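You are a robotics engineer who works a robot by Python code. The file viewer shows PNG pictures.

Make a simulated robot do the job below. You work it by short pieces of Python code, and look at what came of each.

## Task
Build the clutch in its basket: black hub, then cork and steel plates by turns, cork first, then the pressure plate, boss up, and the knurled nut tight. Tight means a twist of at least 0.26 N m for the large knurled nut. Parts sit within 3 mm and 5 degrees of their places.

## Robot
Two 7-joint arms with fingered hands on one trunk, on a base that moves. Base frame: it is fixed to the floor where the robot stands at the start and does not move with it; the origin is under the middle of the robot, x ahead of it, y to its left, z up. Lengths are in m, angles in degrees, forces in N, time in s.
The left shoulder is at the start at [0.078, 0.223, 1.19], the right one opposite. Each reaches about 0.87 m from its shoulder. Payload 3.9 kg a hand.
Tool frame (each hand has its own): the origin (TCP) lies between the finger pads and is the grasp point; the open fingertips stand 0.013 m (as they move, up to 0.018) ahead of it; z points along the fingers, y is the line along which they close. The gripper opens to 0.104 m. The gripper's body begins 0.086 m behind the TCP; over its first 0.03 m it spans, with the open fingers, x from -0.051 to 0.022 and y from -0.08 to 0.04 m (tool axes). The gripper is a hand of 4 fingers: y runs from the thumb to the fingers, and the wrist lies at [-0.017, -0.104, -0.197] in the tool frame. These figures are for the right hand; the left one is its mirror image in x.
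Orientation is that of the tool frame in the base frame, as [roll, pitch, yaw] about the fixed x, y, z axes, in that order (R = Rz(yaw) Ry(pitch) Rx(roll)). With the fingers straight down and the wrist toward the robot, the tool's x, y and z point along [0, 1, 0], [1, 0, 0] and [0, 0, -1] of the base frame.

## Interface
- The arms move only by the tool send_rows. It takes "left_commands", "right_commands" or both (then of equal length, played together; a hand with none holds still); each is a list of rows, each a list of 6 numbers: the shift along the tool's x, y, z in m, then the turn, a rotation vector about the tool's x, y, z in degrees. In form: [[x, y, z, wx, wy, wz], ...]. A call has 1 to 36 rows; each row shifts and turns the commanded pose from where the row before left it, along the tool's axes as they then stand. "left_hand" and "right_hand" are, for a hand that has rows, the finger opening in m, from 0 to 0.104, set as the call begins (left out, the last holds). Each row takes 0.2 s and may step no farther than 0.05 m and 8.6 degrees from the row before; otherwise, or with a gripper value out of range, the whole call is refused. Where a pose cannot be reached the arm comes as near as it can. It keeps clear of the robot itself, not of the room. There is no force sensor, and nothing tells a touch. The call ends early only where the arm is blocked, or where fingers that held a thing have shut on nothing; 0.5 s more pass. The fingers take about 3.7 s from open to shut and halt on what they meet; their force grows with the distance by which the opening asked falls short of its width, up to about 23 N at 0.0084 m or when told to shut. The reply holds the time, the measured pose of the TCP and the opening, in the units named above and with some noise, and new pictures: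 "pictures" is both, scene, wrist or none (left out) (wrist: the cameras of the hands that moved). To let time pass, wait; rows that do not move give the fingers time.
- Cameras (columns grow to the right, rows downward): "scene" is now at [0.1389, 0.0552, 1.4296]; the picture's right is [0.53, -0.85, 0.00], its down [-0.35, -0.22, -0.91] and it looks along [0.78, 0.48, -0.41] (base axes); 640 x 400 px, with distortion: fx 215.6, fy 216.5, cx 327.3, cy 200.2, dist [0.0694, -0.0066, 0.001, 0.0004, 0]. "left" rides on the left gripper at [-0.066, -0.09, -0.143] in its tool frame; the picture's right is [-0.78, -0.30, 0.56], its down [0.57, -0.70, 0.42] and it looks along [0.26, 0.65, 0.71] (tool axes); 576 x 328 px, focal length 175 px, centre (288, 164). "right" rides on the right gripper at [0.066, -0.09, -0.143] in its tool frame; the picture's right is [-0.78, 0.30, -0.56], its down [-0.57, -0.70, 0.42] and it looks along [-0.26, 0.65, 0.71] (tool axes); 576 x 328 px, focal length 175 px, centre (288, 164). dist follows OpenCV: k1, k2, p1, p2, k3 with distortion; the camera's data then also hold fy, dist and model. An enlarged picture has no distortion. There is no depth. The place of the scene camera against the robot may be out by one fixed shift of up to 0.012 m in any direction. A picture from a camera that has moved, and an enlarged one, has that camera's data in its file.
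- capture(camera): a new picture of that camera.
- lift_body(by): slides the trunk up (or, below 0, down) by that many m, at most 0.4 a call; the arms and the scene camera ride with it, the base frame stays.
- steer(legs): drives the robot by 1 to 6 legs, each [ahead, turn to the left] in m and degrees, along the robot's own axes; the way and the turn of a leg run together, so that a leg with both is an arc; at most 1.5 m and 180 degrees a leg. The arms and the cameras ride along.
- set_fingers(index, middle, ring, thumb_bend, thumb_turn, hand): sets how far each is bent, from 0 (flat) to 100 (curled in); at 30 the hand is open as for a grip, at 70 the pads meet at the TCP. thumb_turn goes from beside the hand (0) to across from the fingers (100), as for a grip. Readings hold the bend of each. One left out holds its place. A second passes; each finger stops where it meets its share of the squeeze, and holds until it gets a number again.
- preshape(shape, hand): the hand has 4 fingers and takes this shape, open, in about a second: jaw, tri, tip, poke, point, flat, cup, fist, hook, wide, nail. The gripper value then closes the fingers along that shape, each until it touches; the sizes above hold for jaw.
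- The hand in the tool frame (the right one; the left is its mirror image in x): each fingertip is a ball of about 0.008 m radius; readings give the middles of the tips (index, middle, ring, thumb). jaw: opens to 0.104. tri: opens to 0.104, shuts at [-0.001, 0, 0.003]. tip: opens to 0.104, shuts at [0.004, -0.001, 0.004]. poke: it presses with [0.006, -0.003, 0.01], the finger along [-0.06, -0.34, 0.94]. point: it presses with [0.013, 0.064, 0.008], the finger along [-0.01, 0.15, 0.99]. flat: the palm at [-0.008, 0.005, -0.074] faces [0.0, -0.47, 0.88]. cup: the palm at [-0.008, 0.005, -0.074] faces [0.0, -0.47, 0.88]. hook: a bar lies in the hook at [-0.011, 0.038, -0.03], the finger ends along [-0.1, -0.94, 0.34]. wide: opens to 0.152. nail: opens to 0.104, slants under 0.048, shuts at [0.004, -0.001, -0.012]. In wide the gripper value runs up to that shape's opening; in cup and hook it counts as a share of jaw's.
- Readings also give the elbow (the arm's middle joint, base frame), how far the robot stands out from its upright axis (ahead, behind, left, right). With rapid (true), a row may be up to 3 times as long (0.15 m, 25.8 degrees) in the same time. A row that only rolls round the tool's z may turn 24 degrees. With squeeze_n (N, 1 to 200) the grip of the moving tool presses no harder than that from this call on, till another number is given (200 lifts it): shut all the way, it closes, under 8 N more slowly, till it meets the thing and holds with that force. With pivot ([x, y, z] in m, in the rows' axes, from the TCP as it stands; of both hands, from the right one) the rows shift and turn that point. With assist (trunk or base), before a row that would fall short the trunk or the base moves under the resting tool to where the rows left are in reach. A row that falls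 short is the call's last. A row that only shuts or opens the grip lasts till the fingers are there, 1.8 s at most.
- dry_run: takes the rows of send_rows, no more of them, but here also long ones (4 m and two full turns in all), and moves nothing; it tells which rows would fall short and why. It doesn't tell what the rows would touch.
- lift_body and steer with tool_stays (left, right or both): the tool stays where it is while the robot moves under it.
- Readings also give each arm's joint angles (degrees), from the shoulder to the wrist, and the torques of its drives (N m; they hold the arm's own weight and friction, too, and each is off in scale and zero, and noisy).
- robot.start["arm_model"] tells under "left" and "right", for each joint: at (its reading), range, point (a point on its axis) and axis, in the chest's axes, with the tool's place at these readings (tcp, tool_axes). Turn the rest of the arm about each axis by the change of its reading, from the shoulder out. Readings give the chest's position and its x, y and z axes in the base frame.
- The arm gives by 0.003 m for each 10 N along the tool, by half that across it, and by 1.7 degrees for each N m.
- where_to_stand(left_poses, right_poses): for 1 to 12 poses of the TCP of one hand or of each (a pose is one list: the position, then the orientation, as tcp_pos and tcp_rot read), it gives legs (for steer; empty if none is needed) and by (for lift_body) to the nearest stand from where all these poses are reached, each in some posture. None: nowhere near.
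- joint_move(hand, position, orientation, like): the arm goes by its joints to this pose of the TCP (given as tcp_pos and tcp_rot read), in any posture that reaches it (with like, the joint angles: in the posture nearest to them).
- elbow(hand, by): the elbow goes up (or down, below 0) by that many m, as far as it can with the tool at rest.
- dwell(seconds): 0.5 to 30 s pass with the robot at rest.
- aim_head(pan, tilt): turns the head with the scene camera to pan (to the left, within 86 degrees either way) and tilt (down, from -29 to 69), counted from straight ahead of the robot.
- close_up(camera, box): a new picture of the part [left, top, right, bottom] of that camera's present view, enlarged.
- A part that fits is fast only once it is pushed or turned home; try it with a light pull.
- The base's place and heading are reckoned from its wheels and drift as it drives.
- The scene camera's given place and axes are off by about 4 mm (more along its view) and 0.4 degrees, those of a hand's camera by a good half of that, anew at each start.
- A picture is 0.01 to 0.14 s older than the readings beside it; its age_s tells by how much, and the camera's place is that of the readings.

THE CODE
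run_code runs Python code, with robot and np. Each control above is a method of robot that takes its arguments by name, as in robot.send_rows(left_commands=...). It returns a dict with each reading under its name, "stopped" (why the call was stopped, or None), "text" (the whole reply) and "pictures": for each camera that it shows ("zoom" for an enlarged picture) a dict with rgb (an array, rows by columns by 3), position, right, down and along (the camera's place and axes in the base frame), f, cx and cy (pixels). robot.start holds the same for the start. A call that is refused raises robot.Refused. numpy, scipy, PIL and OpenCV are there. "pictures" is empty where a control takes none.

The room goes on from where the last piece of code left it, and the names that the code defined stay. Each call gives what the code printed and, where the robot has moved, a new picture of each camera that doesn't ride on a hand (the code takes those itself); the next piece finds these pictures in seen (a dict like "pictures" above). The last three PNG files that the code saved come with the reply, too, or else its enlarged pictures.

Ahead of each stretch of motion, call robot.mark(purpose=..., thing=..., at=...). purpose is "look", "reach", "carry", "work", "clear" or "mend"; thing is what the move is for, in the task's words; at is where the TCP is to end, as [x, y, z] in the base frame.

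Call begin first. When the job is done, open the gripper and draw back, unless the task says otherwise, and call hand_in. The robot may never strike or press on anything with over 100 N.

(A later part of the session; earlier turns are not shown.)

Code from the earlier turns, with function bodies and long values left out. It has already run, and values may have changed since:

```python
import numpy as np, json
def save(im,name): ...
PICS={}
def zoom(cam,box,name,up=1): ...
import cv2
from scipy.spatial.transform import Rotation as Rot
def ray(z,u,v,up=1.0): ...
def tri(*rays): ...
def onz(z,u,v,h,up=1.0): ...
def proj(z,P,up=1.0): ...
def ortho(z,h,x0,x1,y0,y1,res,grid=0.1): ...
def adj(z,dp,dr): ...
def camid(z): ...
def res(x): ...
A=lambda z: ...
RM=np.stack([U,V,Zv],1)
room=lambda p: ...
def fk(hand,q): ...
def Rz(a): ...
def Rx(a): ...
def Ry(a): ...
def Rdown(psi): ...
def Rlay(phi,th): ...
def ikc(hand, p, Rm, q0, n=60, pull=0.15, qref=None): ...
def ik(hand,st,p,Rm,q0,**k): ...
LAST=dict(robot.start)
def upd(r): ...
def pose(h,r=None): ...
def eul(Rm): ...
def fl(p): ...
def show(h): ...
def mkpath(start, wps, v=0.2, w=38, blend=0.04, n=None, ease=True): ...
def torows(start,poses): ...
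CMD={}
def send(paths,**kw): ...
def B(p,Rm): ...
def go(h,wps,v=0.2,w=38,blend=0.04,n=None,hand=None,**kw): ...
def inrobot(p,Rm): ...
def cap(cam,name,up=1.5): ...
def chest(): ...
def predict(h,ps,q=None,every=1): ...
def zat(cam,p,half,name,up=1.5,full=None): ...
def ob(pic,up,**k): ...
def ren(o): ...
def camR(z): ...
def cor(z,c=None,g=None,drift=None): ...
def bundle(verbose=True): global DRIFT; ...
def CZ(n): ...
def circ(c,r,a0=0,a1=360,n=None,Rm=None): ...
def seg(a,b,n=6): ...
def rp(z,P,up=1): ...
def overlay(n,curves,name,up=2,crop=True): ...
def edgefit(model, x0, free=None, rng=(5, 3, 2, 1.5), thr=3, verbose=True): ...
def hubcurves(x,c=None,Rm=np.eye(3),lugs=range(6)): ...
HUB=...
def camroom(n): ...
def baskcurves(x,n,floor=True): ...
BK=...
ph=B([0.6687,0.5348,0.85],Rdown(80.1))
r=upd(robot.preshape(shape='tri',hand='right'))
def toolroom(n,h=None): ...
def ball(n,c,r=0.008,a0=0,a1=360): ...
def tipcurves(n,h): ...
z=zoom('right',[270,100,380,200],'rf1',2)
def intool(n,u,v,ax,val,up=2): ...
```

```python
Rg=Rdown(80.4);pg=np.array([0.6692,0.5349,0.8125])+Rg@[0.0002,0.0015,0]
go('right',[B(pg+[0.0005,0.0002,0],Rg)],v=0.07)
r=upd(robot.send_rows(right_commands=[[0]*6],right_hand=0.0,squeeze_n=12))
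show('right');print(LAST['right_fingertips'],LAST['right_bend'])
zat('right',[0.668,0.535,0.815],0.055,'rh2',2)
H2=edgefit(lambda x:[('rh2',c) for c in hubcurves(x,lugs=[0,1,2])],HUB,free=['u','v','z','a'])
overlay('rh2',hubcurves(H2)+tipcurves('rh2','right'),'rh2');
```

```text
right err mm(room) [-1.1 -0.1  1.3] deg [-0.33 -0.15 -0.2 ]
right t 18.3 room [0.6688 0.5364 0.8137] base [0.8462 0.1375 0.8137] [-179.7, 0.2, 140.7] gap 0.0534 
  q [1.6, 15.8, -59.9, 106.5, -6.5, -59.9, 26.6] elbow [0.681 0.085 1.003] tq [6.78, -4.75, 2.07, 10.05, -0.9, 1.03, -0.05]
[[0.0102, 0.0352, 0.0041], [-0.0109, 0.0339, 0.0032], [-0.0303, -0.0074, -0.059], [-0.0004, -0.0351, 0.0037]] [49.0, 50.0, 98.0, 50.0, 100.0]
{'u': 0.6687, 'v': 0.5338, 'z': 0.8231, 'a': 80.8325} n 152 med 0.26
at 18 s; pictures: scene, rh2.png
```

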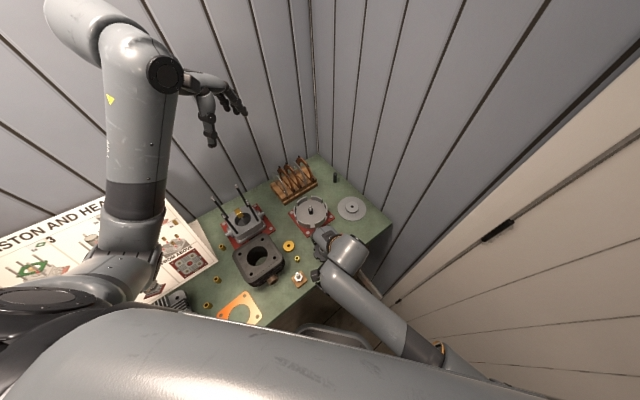

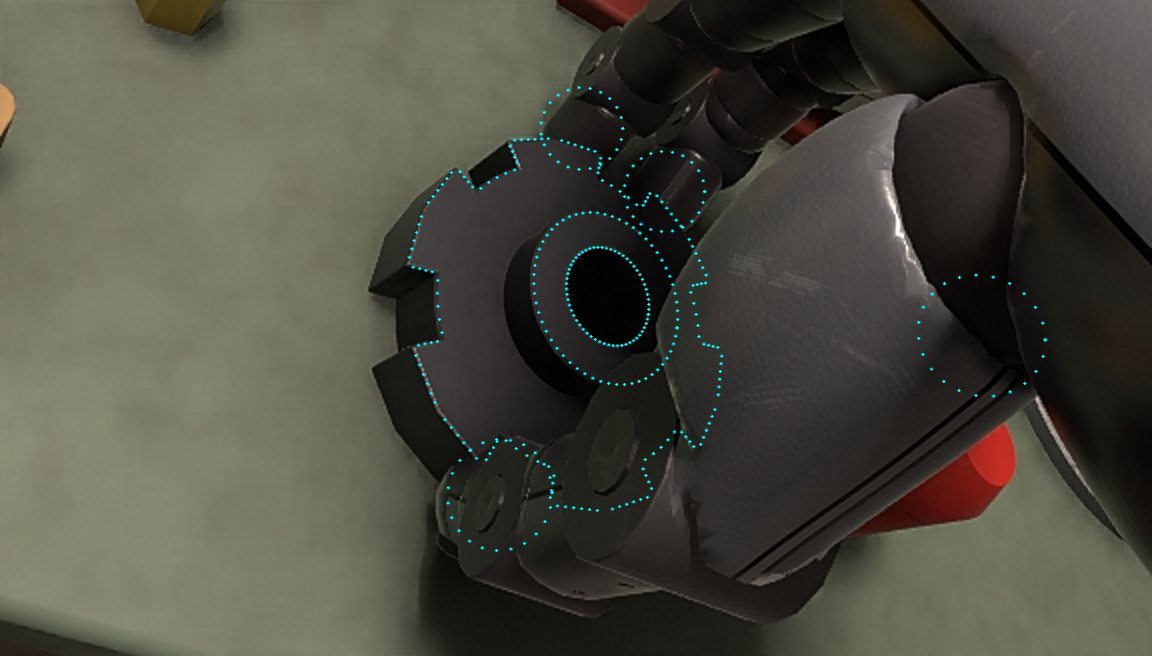

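```python
p,Rm=toolroom(None,'right');hub_t=Rm.T@(np.array([H2['u'],H2['v'],H2['z']])-p);print(hub_t)
Rg2=Rdown(88.8);cB=np.array([BK['u'],BK['v'],0])
pt=cB+[0.0005,0,0.8663+0.007+0.0247]-Rg2@hub_t
robot.mark(purpose='carry',thing='black hub',at=fl(RM@(pt-[0,0,0.05])))
go('right',[B([p[0],p[1]+0.005,0.895],Rg),B(pt+[0,-0.005,0.006],Rg2),B(pt,Rg2)],v=0.13,blend=0.035)
show('right');print(LAST['right_fingertips'])
zat('right',[0.72,0.67,0.855],0.075,'rh3',2);zat('left',[0.72,0.67,0.86],0.075,'lh3',2)
p,Rm=toolroom(None,'right');c=p+Rm@hub_t
def hubtilt(x,lugs): return hubcurves(x,None,Rx(x['rx'])@Ry(x['ry']),lugs)
H3=dict(HUB,u=c[0],v=c[1],z=c[2],a=89.3,rx=0,ry=0);print(c)
H3=edgefit(lambda x:[('rh3',c) for c in hubtilt(x,[0,1,2])],H3,free=['u','v','z','a','rx','ry'])
B3=edgefit(lambda x:[('rh3',c) for c in baskcurves(x,'rh3')],BK,free=['u','v','a'])
overlay('rh3',hubtilt(H3,range(6))+baskcurves(B3,'rh3'),'rh3');overlay('lh3',hubtilt(H3,range(6))+baskcurves(B3,'lh3'),'lh3');
```

```text
[-0.0004 -0.0026 -0.0094]
right err mm(room) [-0.9 -0.3 -0.1] deg [-0.3  -0.09  0.1 ]
right t 21.0 room [0.7191 0.6725 0.8885] base [0.957  0.2312 0.8885] [-179.7, 0.1, 149.4] gap 0.0535 
  q [35.1, 11.8, -59.8, 91.0, 21.7, -61.7, 24.4] elbow [0.777 0.225 1.062] tq [14.51, -3.22, 7.06, 10.0, -1.17, 1.39, 0.03]
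[[0.0102, 0.0352, 0.0041], [-0.0109, 0.0339, 0.0032], [-0.0302, -0.0037, -0.0649], [-0.0004, -0.0351, 0.0037]]
[0.7194 0.6699 0.8979]
{'u': 0.721, 'v': 0.6706, 'z': 0.8995, 'a': 89.388, 'rx': -0.4442, 'ry': -0.5215} n 159 med 0.23
{'u': 0.7202, 'v': 0.6701, 'a': -0.6733} n 169 med 0.51
at 21 s; pictures: scene, rh3.png, lh3.png
```

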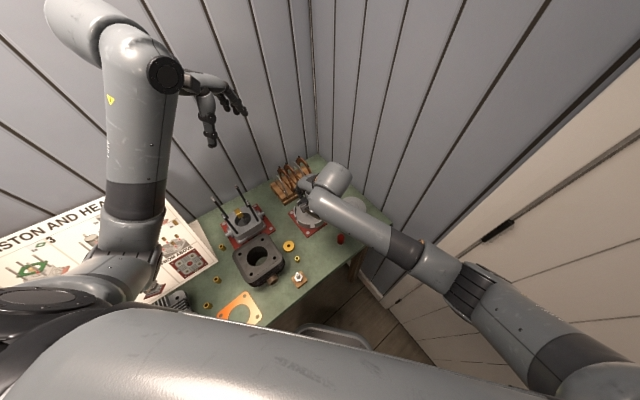

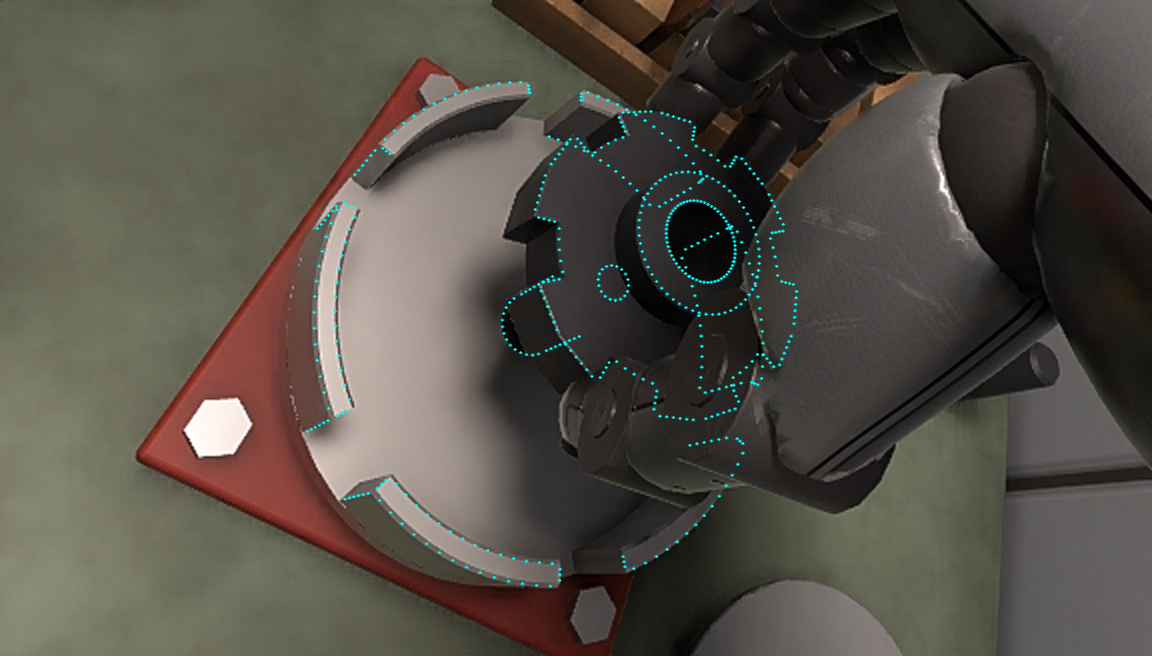

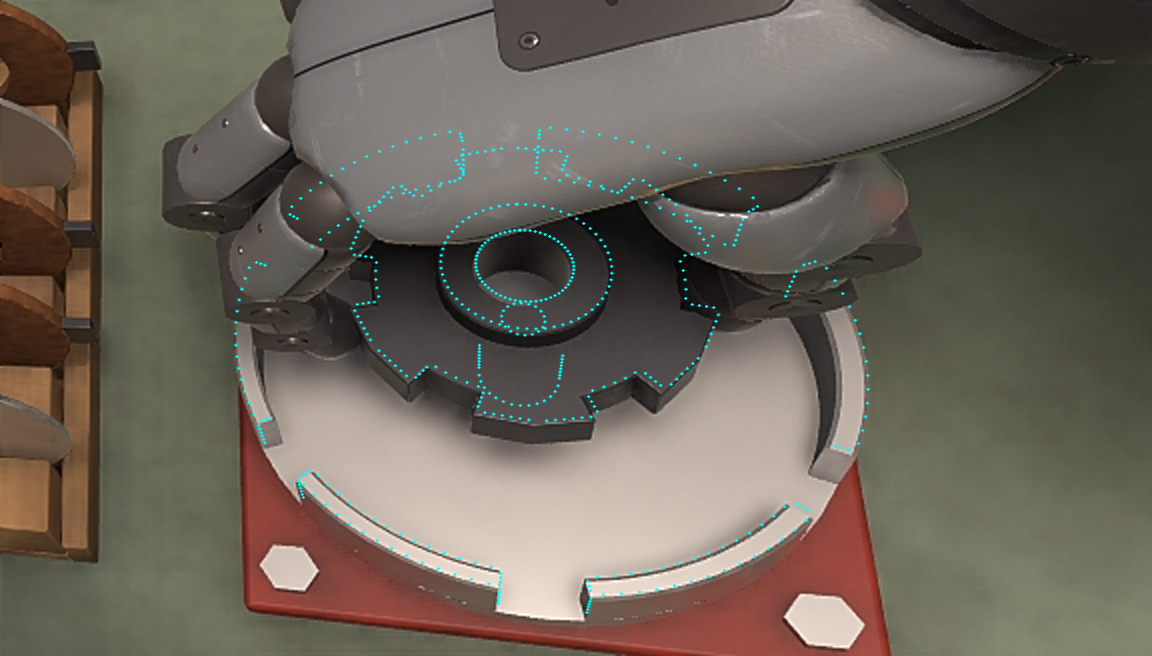

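```python
def rel(h,d,Rr=np.eye(3)): return CMD[h][0]+RM@np.array(d,float),RM@Rr@RM.T@CMD[h][1]
go('right',[rel('right',[-0.0002,-0.0001,-0.0512])],v=0.03)
show('right');print(LAST['right_fingertips'])
zat('right',[0.72,0.67,0.84],0.07,'rh4',2);zat('left',[0.72,0.67,0.85],0.07,'lh4',2)
p,Rm=toolroom(None,'right');c=p+Rm@hub_t
H4=dict(H3,u=c[0],v=c[1],z=c[2]);print(c)
H4=edgefit(lambda x:[(n,c) for n in('rh4','lh4') for c in hubtilt(x,[1,2])],H4,free=['u','v','z','a','rx','ry'])
overlay('rh4',hubtilt(H4,range(6)),'rh4');overlay('lh4',hubtilt(H4,range(6)),'lh4');
```

```text
right err mm(room) [-1.2 -0.3  6.4] deg [ 1.09 -0.32  0.  ]
right t 23.6 room [0.7186 0.6723 0.8438] base [0.9565 0.2313 0.8438] [178.9, 0.3, 149.3] gap 0.0526 
  q [35.2, 12.4, -64.9, 85.0, 19.8, -52.7, 27.6] elbow [0.778 0.219 1.06 ] tq [11.52, -1.08, 4.99, 5.47, -0.62, 0.78, 0.07]
[[0.0117, 0.0341, 0.0041], [-0.0111, 0.0332, 0.0023], [-0.0302, -0.0037, -0.0649], [-0.0001, -0.0362, 0.0029]]
[0.7189 0.6695 0.8531]
{'u': 0.7191, 'v': 0.6704, 'z': 0.8544, 'a': 89.3437, 'rx': 2.3012, 'ry': -1.7962} n 269 med 0.37
at 24 s; pictures: scene, rh4.png, lh4.png
```

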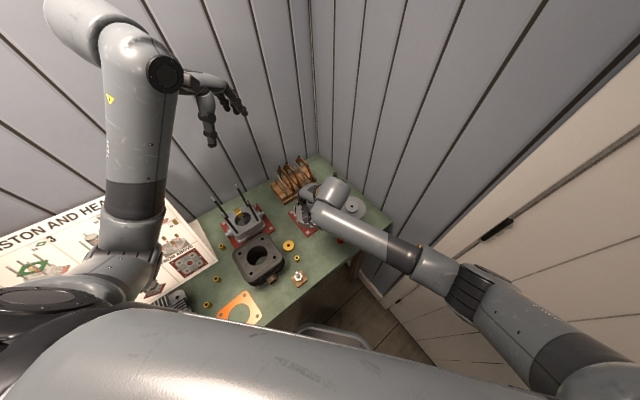

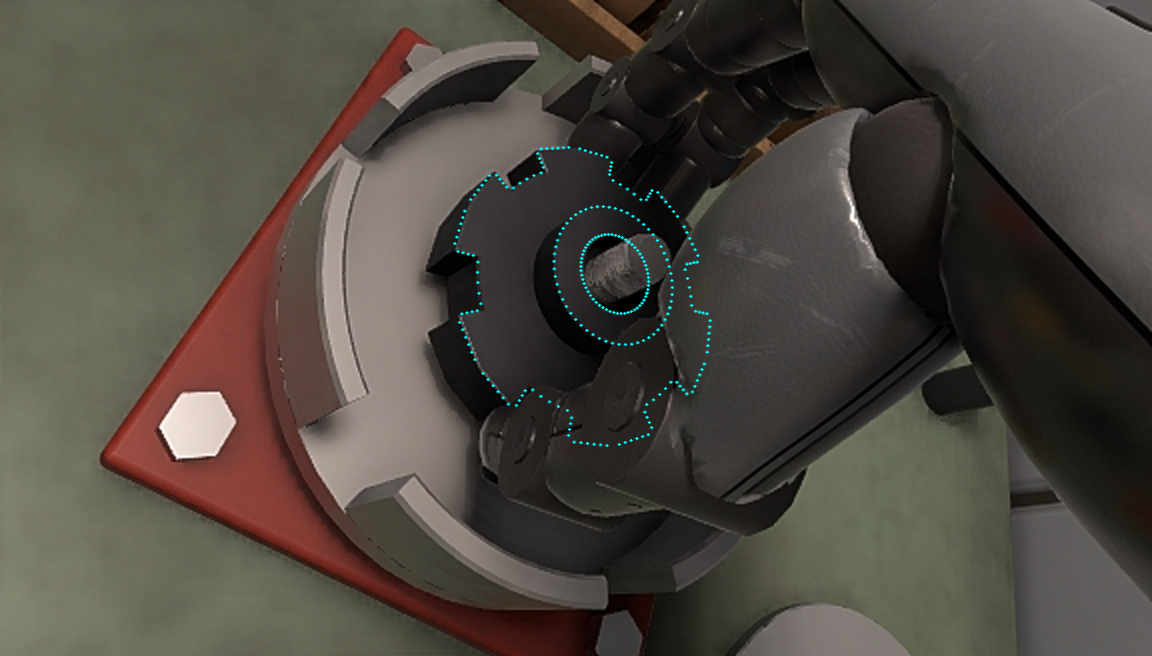

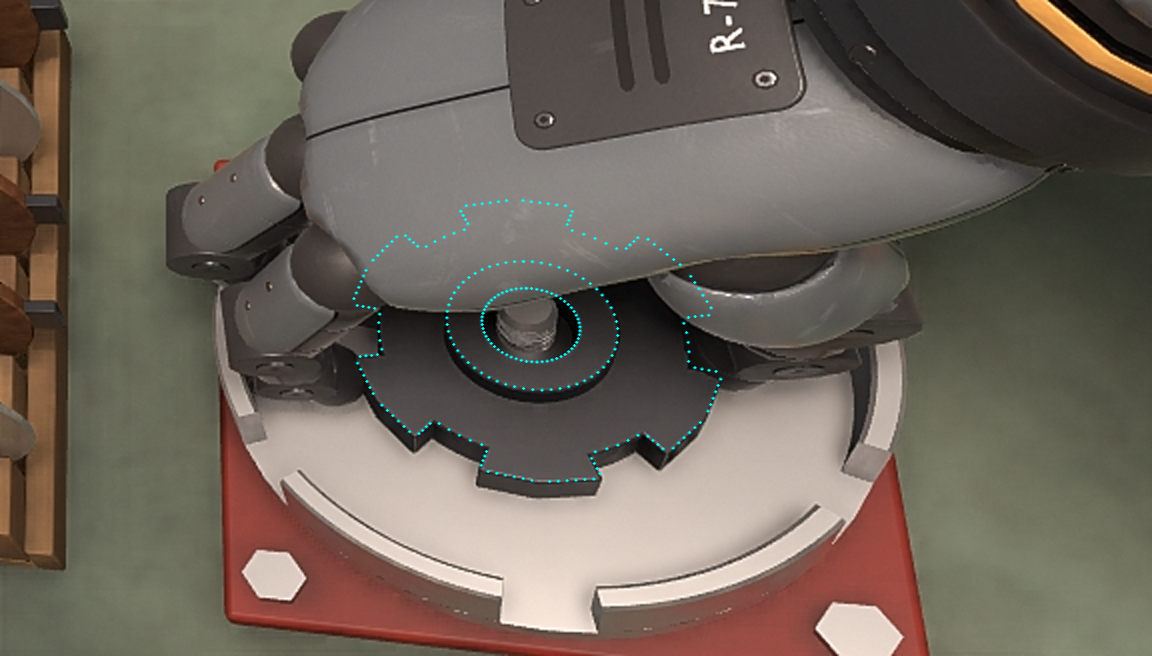

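```python
go('right',[rel('right',[0.001,-0.0005,0.0055])],n=2)
go('right',[rel('right',[0.0,-0.0005,-0.002])],n=3,hand=0.063)
show('right');print(LAST['right_fingertips'])
zat('right',[0.72,0.67,0.84],0.07,'rh4',2);zat('left',[0.72,0.67,0.85],0.07,'lh4',2)
H4=dict(H3,u=0.72,v=0.6702,z=0.8475,rx=0,ry=0)
H4=edgefit(lambda x:[(n,c) for n in('rh4','lh4') for c in hubtilt(x,[1,2])],H4,free=['u','v','z','a','rx','ry'])
overlay('rh4',hubtilt(H4,range(6)),'rh4');overlay('lh4',hubtilt(H4,range(6)),'lh4');
```

```text
right err mm(room) [-2.2 -0.4  1.8] deg [ 0.6  -0.21  0.1 ]
right err mm(room) [-2.5 -2.5  3.6] deg [ 0.5  -0.21  0.1 ]
right t 26.2 room [0.7183 0.6692 0.8445] base [0.9547 0.2287 0.8445] [179.5, 0.2, 149.4] gap 0.0628 
  q [35.2, 12.7, -64.8, 85.4, 20.4, -53.3, 27.3] elbow [0.779 0.217 1.059] tq [13.8, -2.16, 6.59, 6.93, -1.18, 1.45, 0.11]
[[0.0107, 0.0402, 0.0035], [-0.0108, 0.0362, 0.0032], [-0.0302, -0.0037, -0.0649], [0.0003, -0.0421, 0.0032]]
{'u': 0.719, 'v': 0.6703, 'z': 0.851, 'a': 89.3322, 'rx': 3.9267, 'ry': -3.0103} n 271 med 0.27
at 26 s; pictures: scene, rh4.png, lh4.png
```

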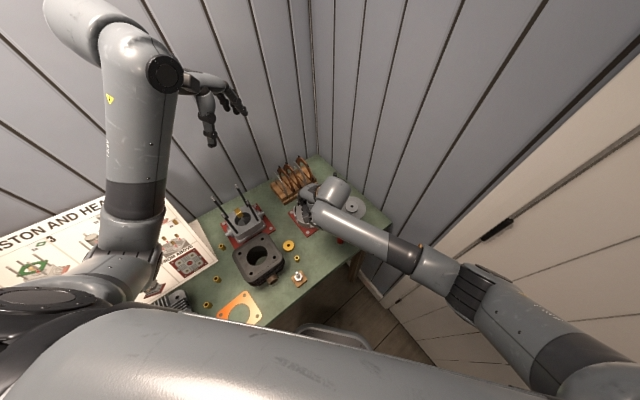

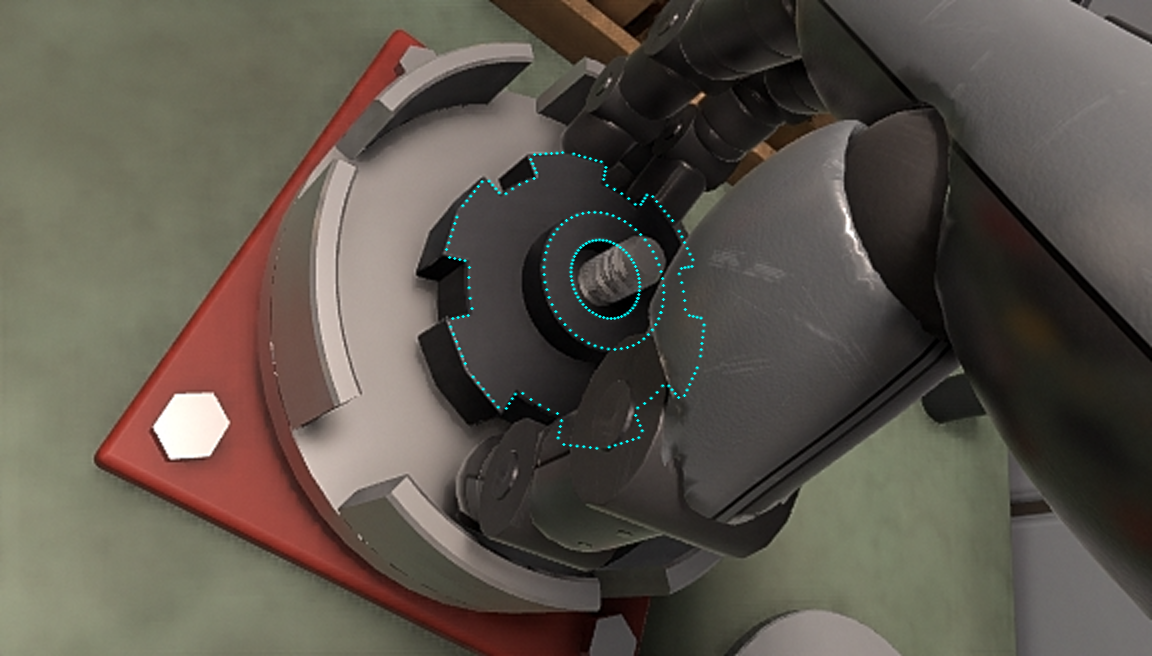

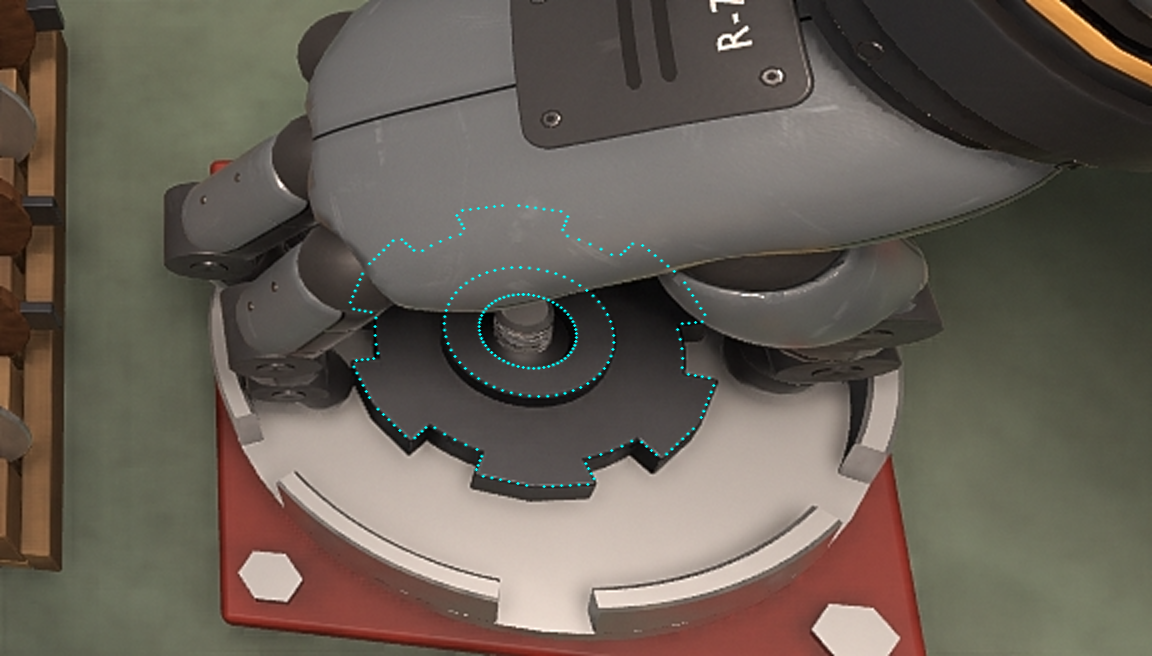

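```python
robot.mark(purpose='clear',thing='black hub',at=fl(rel('right',[0,0.003,0.05])[0]))
go('right',[rel('right',[0,0.003,0.006]),rel('right',[0,0.003,0.05])],v=0.05,blend=0.003)
show('right');print(LAST['right_fingertips'])
zat('right',[0.72,0.67,0.86],0.075,'rh5',2);zat('left',[0.72,0.67,0.86],0.075,'lh5',2)
H4=dict(H3,u=0.72,v=0.6702,z=0.8475,rx=0,ry=0)
H4=edgefit(lambda x:[(n,c) for n in('rh5','lh5') for c in hubtilt(x,[0,1,2,3])],H4,free=['u','v','z','a','rx','ry'])
overlay('rh5',hubtilt(H4,range(6)),'rh5');overlay('lh5',hubtilt(H4,range(6))+tipcurves('lh5','right'),'lh5');
```

```text
right err mm(room) [-0.7  1.5  0.4] deg [-0.2 -0.1  0.1]
right t 28.2 room [0.7201 0.6762 0.8913] base [0.9597 0.2339 0.8913] [-179.8, 0.1, 149.4] gap 0.0636 
  q [37.8, 13.6, -62.1, 91.3, 23.5, -60.7, 27.2] elbow [0.791 0.226 1.07 ] tq [14.2, -2.28, 6.45, 8.16, -0.78, 0.86, 0.0]
[[0.0107, 0.0402, 0.0035], [-0.0103, 0.039, 0.0044], [-0.0308, -0.0077, -0.0541], [0.0013, -0.0411, 0.0027]]
{'u': 0.7196, 'v': 0.6697, 'z': 0.8475, 'a': 89.885, 'rx': 0.3409, 'ry': -0.1962} n 377 med 0.46
at 28 s; pictures: scene, rh5.png, lh5.png
```

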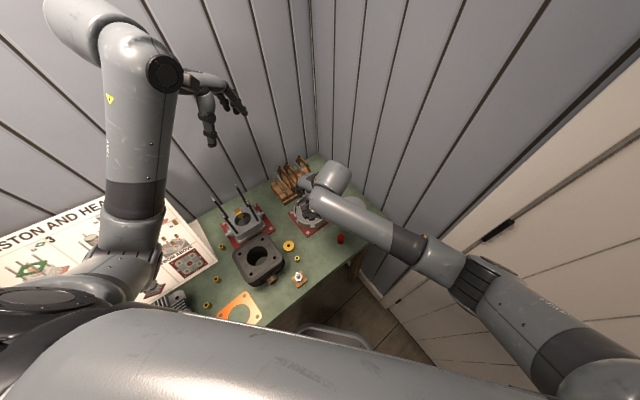

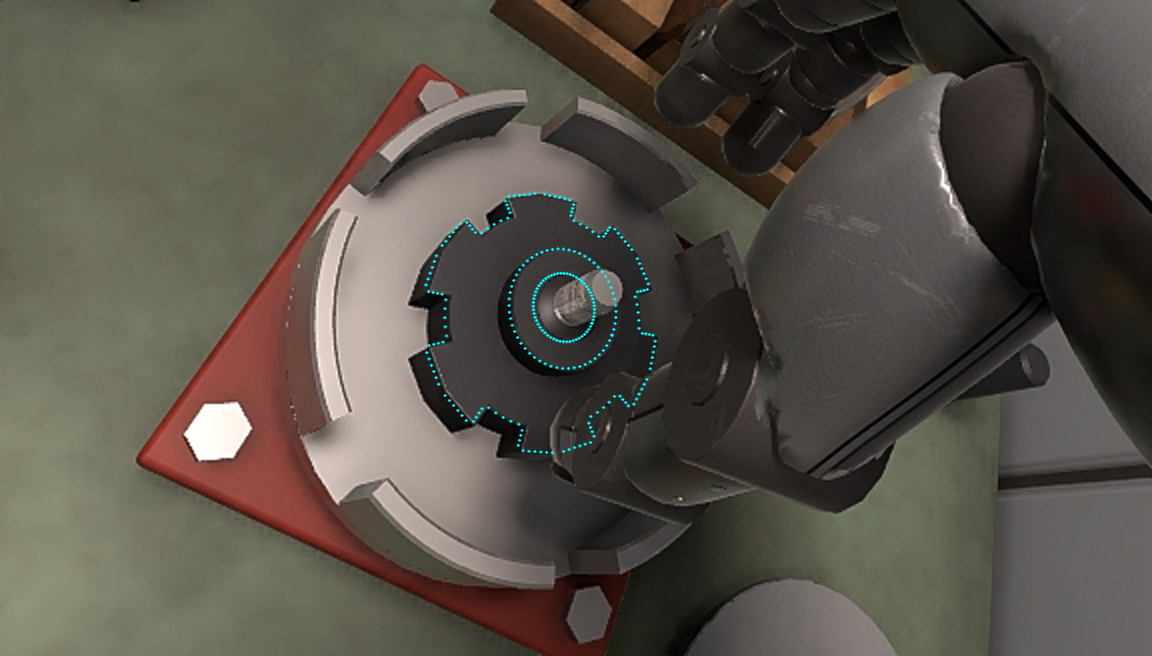

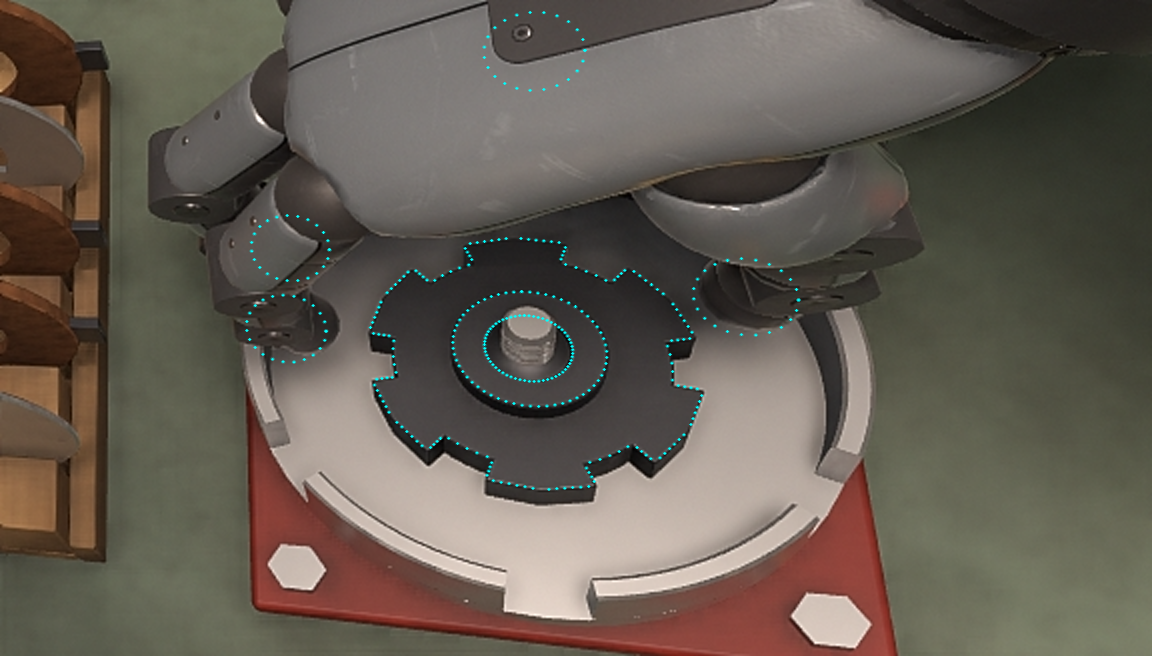

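```python
z=zoom('right',[275,110,375,195],'rf2',2);z['cam']='right';z['tool']=pose('right')
im=cv2.resize(z['rgb'].astype(np.uint8),None,fx=2,fy=2,interpolation=cv2.INTER_CUBIC);save(255*(im/255.)**0.6,'rf2.png')
p,Rm=pose('right')
for n,a,b in(('index DIP',(272,334),(699,35)),('thumb IP',(818,297),(607,433)),('thumb MCP',(860,253),(706,369))):
    P,e=tri(ray(CZ('lh5'),*a,2),ray(CZ('rh5'),*b,2));print(n,Rm.T@(P-p),e)
print('mid DIP',intool('rh5',769,77,0,-0.002))
zat('scene',[0.72,0.68,0.92],0.08,'sf2',1.5);
```

```text
index DIP [ 0.0166  0.0418 -0.0111] [np.float64(0.5), np.float64(0.5)]
thumb IP [ 0.0079 -0.0492 -0.0188] [np.float64(1.0), np.float64(1.0)]
thumb MCP [ 0.0142 -0.0495 -0.056 ] [np.float64(0.2), np.float64(0.2)]
mid DIP [-0.002   0.04   -0.0159]
at 28 s; pictures: rf2.png, sf2.png
```

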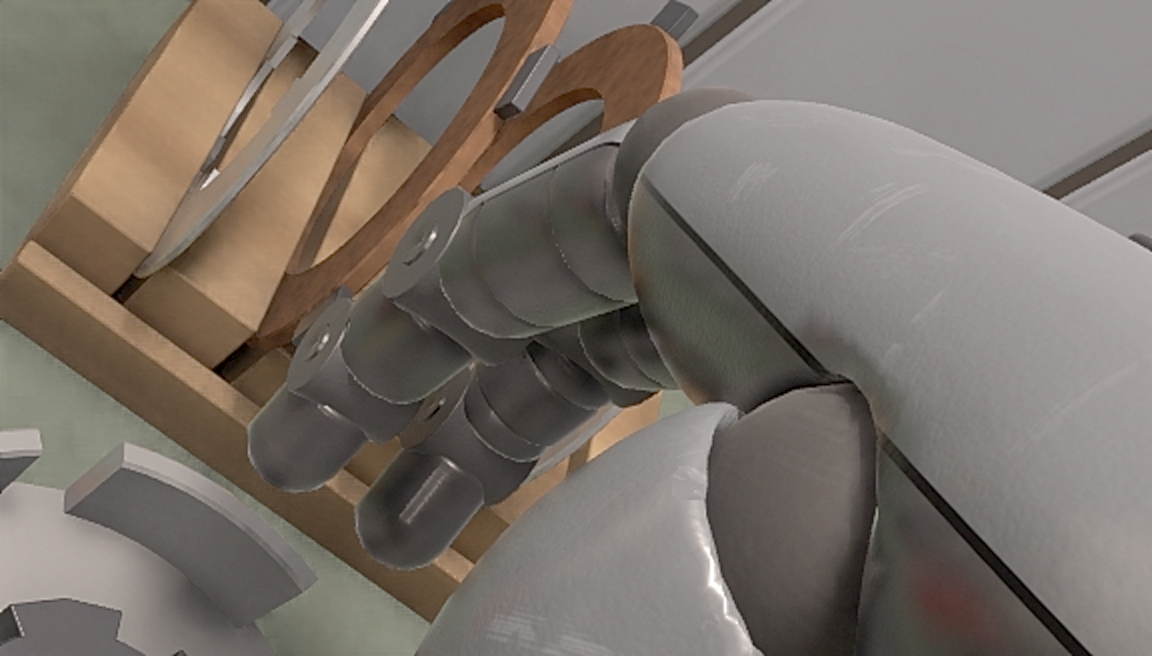

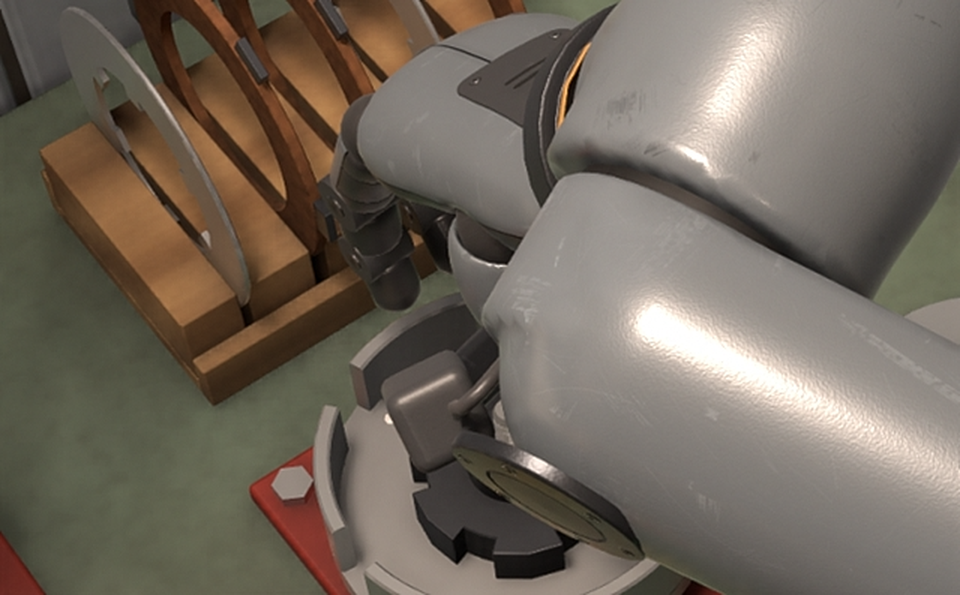

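```python
def plate_local(x,kind,cl):
    # edges of a plate in its own axes (z normal, x towards the pinch) that are seen from cl
    t=x['t']/2;s=np.sign(cl[2]);az=np.degrees(np.arctan2(cl[1],cl[0]));out=[]
    for k in range(12):
        a=30*k+15;f=np.cos(np.radians(a-az))
        o0,o1=(a-14,a+14);i0,i1=o0,o1
        if kind=='c': o0,o1=((a-14,a+7) if k%2==0 else (a-7,a+14))
        else: i0,i1=((a-5,a+14) if k%2==0 else (a-14,a+5))
        out.append((a,'o',circ([0,0,s*t],x['R'],o0,o1,7)));out.append((a,'i',circ([0,0,s*t],x['r'],i0,i1,6)))
        if f>0.3: out.append((a,'ob',circ([0,0,-s*t],x['R'],o0,o1,7)))
        if f<-0.3: out.append((a,'ib',circ([0,0,-s*t],x['r'],i0,i1,6)))
    for k in range(6):
        a=60*k+(30 if kind=='c' else 0);Q=Rz(a);w=x['w']/2;r0=x['R'] if kind=='c' else x['r'];r1=x['rt']
        for p,q in(([r1,-w,s*t],[r1,w,s*t]),([r0,w,s*t],[r1,w,s*t]),([r0,-w,s*t],[r1,-w,s*t])): out.append((a,'t',seg(p,q,7)[1:-1]@Q.T))
    return out
def plateR(x): return Rot.from_rotvec([x['ax'],x['ay'],x['az']],degrees=True).as_matrix()@x['R0']
def platecurves(x,n,sel=lambda a,k:True):
    c=np.array([x['u'],x['v'],x['z']]);Rm=plateR(x);cl=x['R0'].T@(camroom(n)-x['c0'])
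    return [p@Rm.T+c for a,k,p in plate_local(x,x['kind'],cl) if sel((a+180)%360-180,k)]
DIM={'c':dict(R=0.0525,r=0.035,t=0.0035,w=0.012,rt=0.0595),'s':dict(R=0.0525,r=0.034,t=0.002,w=0.008,rt=0.029)}
def mkplate(kind,c,R0): return dict(DIM[kind],kind=kind,u=c[0],v=c[1],z=c[2],c0=np.array(c,float),R0=R0,ax=0,ay=0,az=0)
Rrack=np.array([[0,0,1],[0,-1,0],[1,0,0.]])
for nm,a,b,c in(('C3 front',(650,45),(955,135),(556,155)),('C2 front',(638,252),(733,257),(450,187)),('C1 front',(633,366),(618,322),(394,205)),('C3 side',(812,132),(1042,367),(591,287)),('C2 side',(808,334),(831,492),(485,323)),('C1 side',(806,443),(722,557),(429,342))):
    P,e=tri(ray(CZ('lr0'),*a,2),ray(CZ('sr0'),*b,2),ray(CZ('z1'),*c,1.5));print(nm,room(P),np.array(e))
PL={n:mkplate(n[0].lower(),[u,0.8195,z],Rrack) for n,u,z in(('S1',0.6905,0.861),('C1',0.719,0.861),('C2',0.7465,0.861),('S2',0.775,0.861),('C3',0.803,0.861))}
up=lambda a,k:abs(a)<100
overlay('sr0',[c for x in PL.values() for c in platecurves(x,'sr0',up)],'a');overlay('lr0',[c for x in PL.values() for c in platecurves(x,'lr0',up)],'b');
```

```text
C3 front [0.804  0.7906 0.9111] [0.4 0.5 0.4]
C2 front [0.7479 0.7913 0.9113] [0.4 0.5 0.3]
C1 front [0.7196 0.7916 0.9108] [0.4 0.5 0.3]
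C3 side [0.802  0.7618 0.8635] [0.5 0.2 0.7]
C2 side [0.7462 0.7627 0.8631] [0.4 0.2 0.6]
C1 side [0.7183 0.7633 0.8626] [0.3 0.2 0.3]
at 28 s; pictures: a.png, b.png
```

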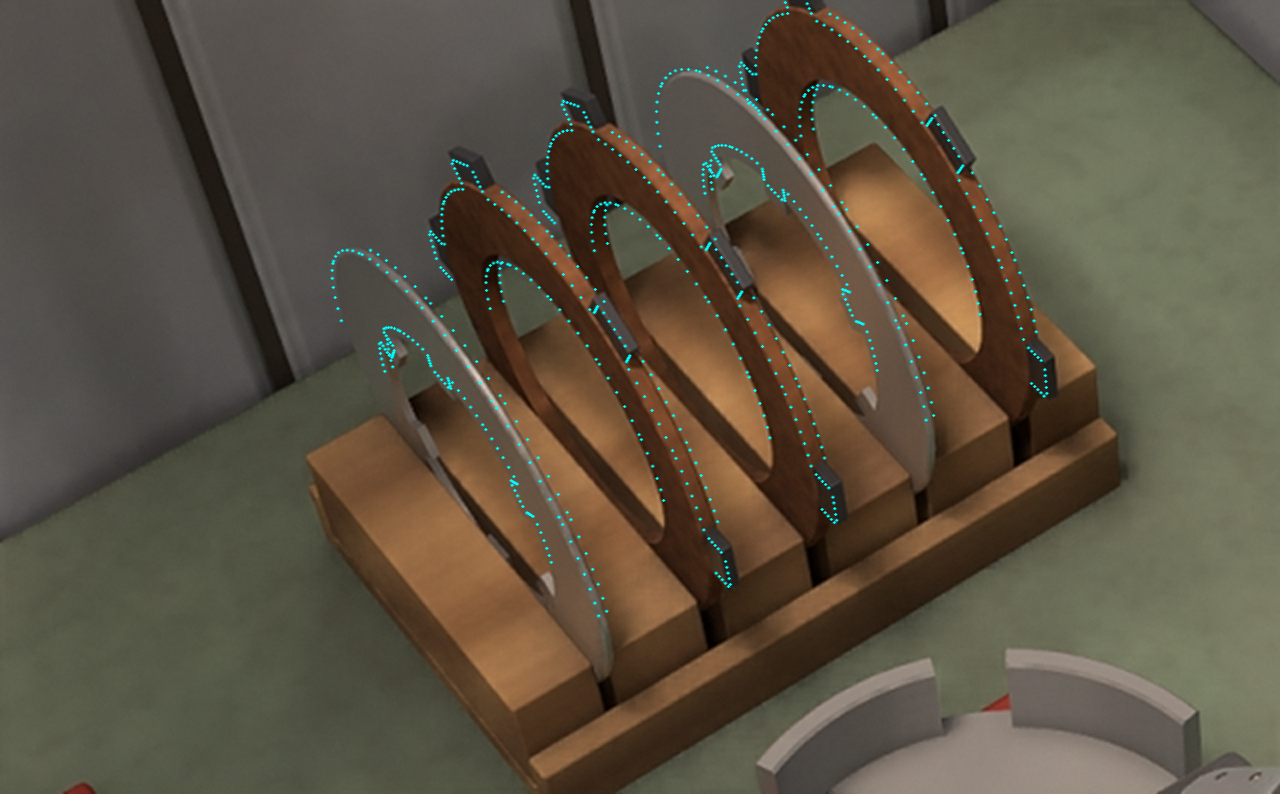

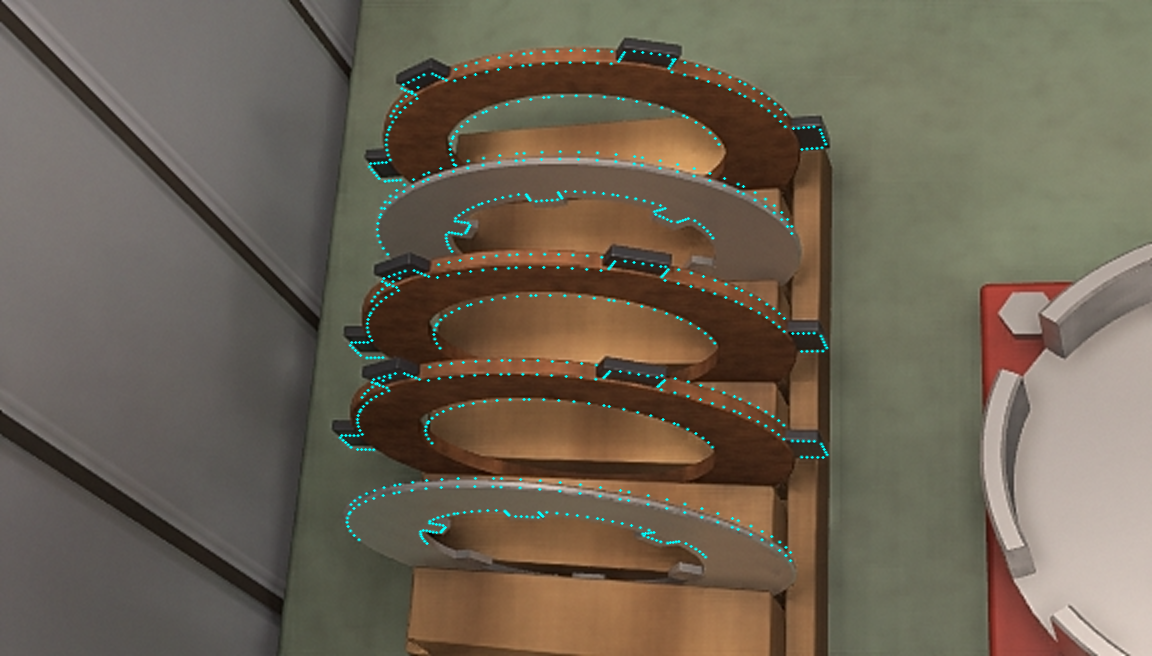

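```python
POSE6=['u','v','z','ax','ay','az']
up=lambda a,k:abs(a)<=90
for n in PL:
    if n[0]=='S': PL[n]['z']=0.858
    print(n,end=' ');PL[n]=edgefit(lambda x:[(p,c) for p in('lr0','sr0','z1','z4') for c in platecurves(x,p,up)],PL[n],free=POSE6+['R','r','t','w','rt'],rng=(3,2,1.5,1.5),thr=2)
overlay('sr0',[c for x in PL.values() for c in platecurves(x,'sr0',up)],'a')
park=B([0.82,0.565,0.885],Rdown(80)@Rx(-30))
print(RM.T@park[1])
psr=mkpath(CMD['right'],[rel('right',[0.04,-0.045,0.012]),park],v=0.15);predict('right',psr,every=2)
psl=mkpath(CMD['left'],[B([0.76,0.80,1.05],Rdown(10)),B([0.804,0.82,0.96],Rdown(-1))]);predict('left',psl,every=2)
print(robot.dry_run(left_commands=torows(CMD['left'],psl))['text']);print(robot.dry_run(right_commands=torows(CMD['right'],psr))['text'])
```

```text
S1 {'u': 0.6901, 'v': 0.8195, 'z': 0.8599, 'ax': -0.2757, 'ay': -0.0832, 'az': -0.9153, 'R': 0.054, 'r': 0.0332, 't': 0.0012, 'w': 0.0089, 'rt': 0.0277} n 542 med 0.42
C1 {'u': 0.7184, 'v': 0.819, 'z': 0.8648, 'ax': 1.2275, 'ay': -0.4576, 'az': -0.4851, 'R': 0.0518, 'r': 0.0347, 't': 0.0039, 'w': 0.0132, 'rt': 0.0596} n 557 med 0.39
C2 {'u': 0.7464, 'v': 0.8189, 'z': 0.8647, 'ax': 1.1606, 'ay': -0.4119, 'az': -0.4149, 'R': 0.0518, 'r': 0.0348, 't': 0.004, 'w': 0.0131, 'rt': 0.0594} n 575 med 0.4
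S2 {'u': 0.7746, 'v': 0.819, 'z': 0.8586, 'ax': -0.6251, 'ay': -0.3151, 'az': -0.9494, 'R': 0.0535, 'r': 0.0335, 't': 0.0017, 'w': 0.0081, 'rt': 0.028} n 527 med 0.43
C3 {'u': 0.8026, 'v': 0.8184, 'z': 0.8641, 'ax': 0.6892, 'ay': -0.6296, 'az': -0.5173, 'R': 0.0521, 'r': 0.0352, 't': 0.004, 'w': 0.013, 'rt': 0.0599} n 567 med 0.38
[[-0.9848  0.1504  0.0868]
 [ 0.1736  0.8529  0.4924]
 [ 0.      0.5    -0.866 ]]
0 [ 37.  15. -62.  93.  24. -61.  27.] 0.0 elbow [0.795 0.219 1.07 ] wrist [0.741 0.563 1.089]
2 [ 34.  22. -59. 100.  25. -60.  25.] 0.0 elbow [0.812 0.182 1.069] wrist [0.768 0.529 1.095]
4 [ 24.  29. -57. 107.  16. -49.  27.] 0.0 elbow [0.805 0.118 1.055] wrist [0.787 0.467 1.07 ]
6 [ 10.  32. -51. 108.   2. -31.  30.] 0.0 elbow [0.769 0.058 1.038] wrist [0.798 0.404 1.027]
8 [  3.  31. -47. 107.  -5. -21.  30.] 0.0 elbow [0.739 0.036 1.029] wrist [0.804 0.376 1.003]
0 [  19.   36.    8.  130.   41. -108.   17.] 0.0 elbow [0.317 0.652 1.081] wrist [0.515 0.757 1.352]
2 [  21.   35.    1.  123.   41. -100.   12.] 0.0 elbow [0.331 0.65  1.079] wrist [0.56  0.771 1.316]
4 [ 25.  32.  -6. 113.  41. -91.   4.] 0.0 elbow [0.357 0.652 1.081] wrist [0.617 0.787 1.273]
6 [ 29.  30. -12.  99.  44. -82.  -7.] 0.0 elbow [0.383 0.652 1.084] wrist [0.666 0.809 1.222]
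8 [ 33.  28. -15.  86.  48. -74. -18.] 0.0 elbow [0.404 0.652 1.089] wrist [0.694 0.834 1.167]
9 [ 33.  27. -16.  83.  49. -73. -21.] 0.0 elbow [0.409 0.652 1.091] wrist [0.7   0.838 1.156]
every row is in reach
left fingertips at the last pose, as now bent (base frame): [[1.149, 0.276, 0.957], [1.161, 0.295, 0.956], [1.174, 0.316, 0.96], [1.052, 0.347, 0.959]]
every row is in reach
right fingertips at the last pose, as now bent (base frame): [[1.006, 0.121, 0.902], [1.022, 0.108, 0.902], [0.993, 0.043, 0.929], [0.968, 0.062, 0.863]]
at 28 s; pictures: scene, a.png
```

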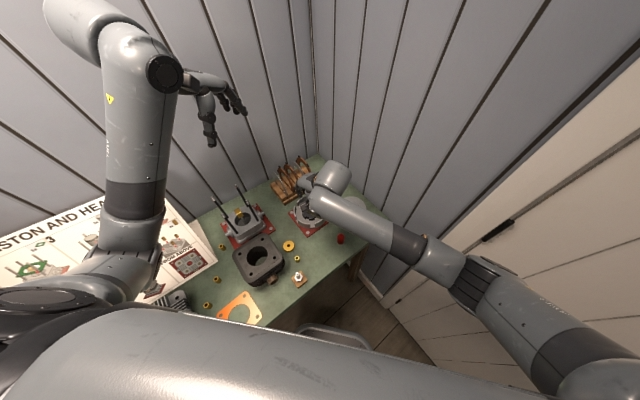

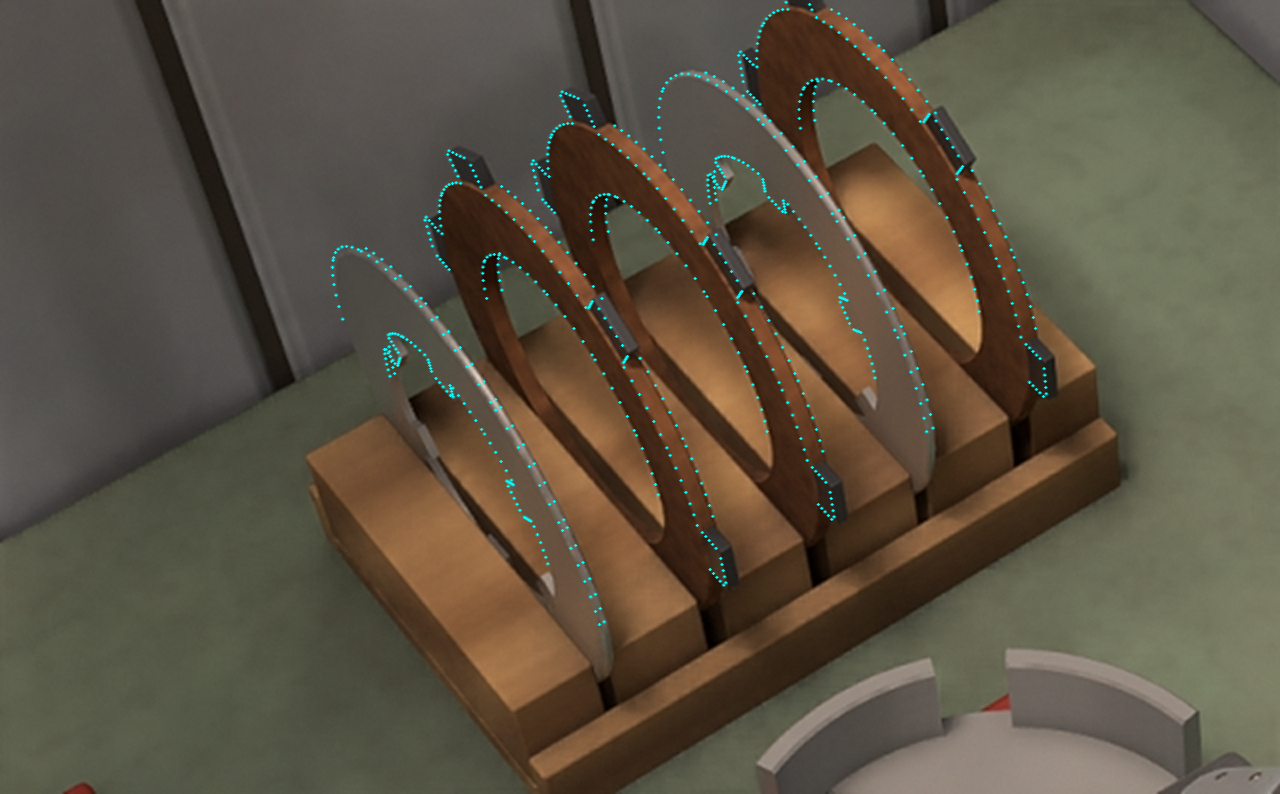

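```python
park=B([0.815,0.56,0.885],Rdown(80)@Rx(-30))
psr=mkpath(CMD['right'],[B([0.735,0.58,0.915],Rdown(84)@Rx(-14)),park],n=14)
psl=mkpath(CMD['left'],[B([0.74,0.805,1.06],Rdown(10)),B([0.803,0.819,0.945],Rdown(-0.7))],n=14)
robot.mark(purpose='reach',thing='cork plate',at=fl(RM@[0.803,0.819,0.912]))
upd(robot.preshape(shape='tri',hand='left'))
send({'left':psl,'right':psr},left_hand=0.012)
show('left');show('right');print(LAST['left_fingertips'],LAST['left_bend'],LAST['chest position'])
zat('right',[0.79,0.82,0.94],0.07,'r6',2);zat('left',[0.79,0.82,0.91],0.07,'l6',2);
```

```text
left err mm(room) [ 0.4 -2.2  0.2] deg [-0.  -0.   0.3]
right err mm(room) [-0.6 -0.3  1. ] deg [-0.16  0.23  0.  ]
left t 32.4 room [0.8034 0.8168 0.9452] base [1.1015 0.3153 0.9452] [180.0, 0.0, 60.1] gap 0.0121 
  q [33.1, 30.6, -20.6, 83.1, 51.2, -68.2, -18.3] elbow [0.399 0.657 1.094] tq [10.44, 4.49, 7.43, 8.22, -0.86, 0.82, 0.13]
right t 32.4 room [0.8144 0.5597 0.886 ] base [0.9844 0.0861 0.886 ] [150.2, -0.2, 140.5] gap 0.0636 
  q [3.0, 32.9, -48.3, 107.4, -8.9, -20.7, 35.8] elbow [0.746 0.026 1.032] tq [7.47, 0.65, 4.55, 9.61, -0.73, 1.02, -0.01]
[[-0.0094, 0.0137, 0.0051], [0.011, 0.0145, 0.004], [0.0292, -0.0069, -0.0539], [-0.0003, -0.0139, 0.0033]] [65.0, 65.0, 95.0, 66.0, 100.0] [0.4876, -0.0092, 1.288]
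at 32 s; pictures: scene, r6.png, l6.png
```

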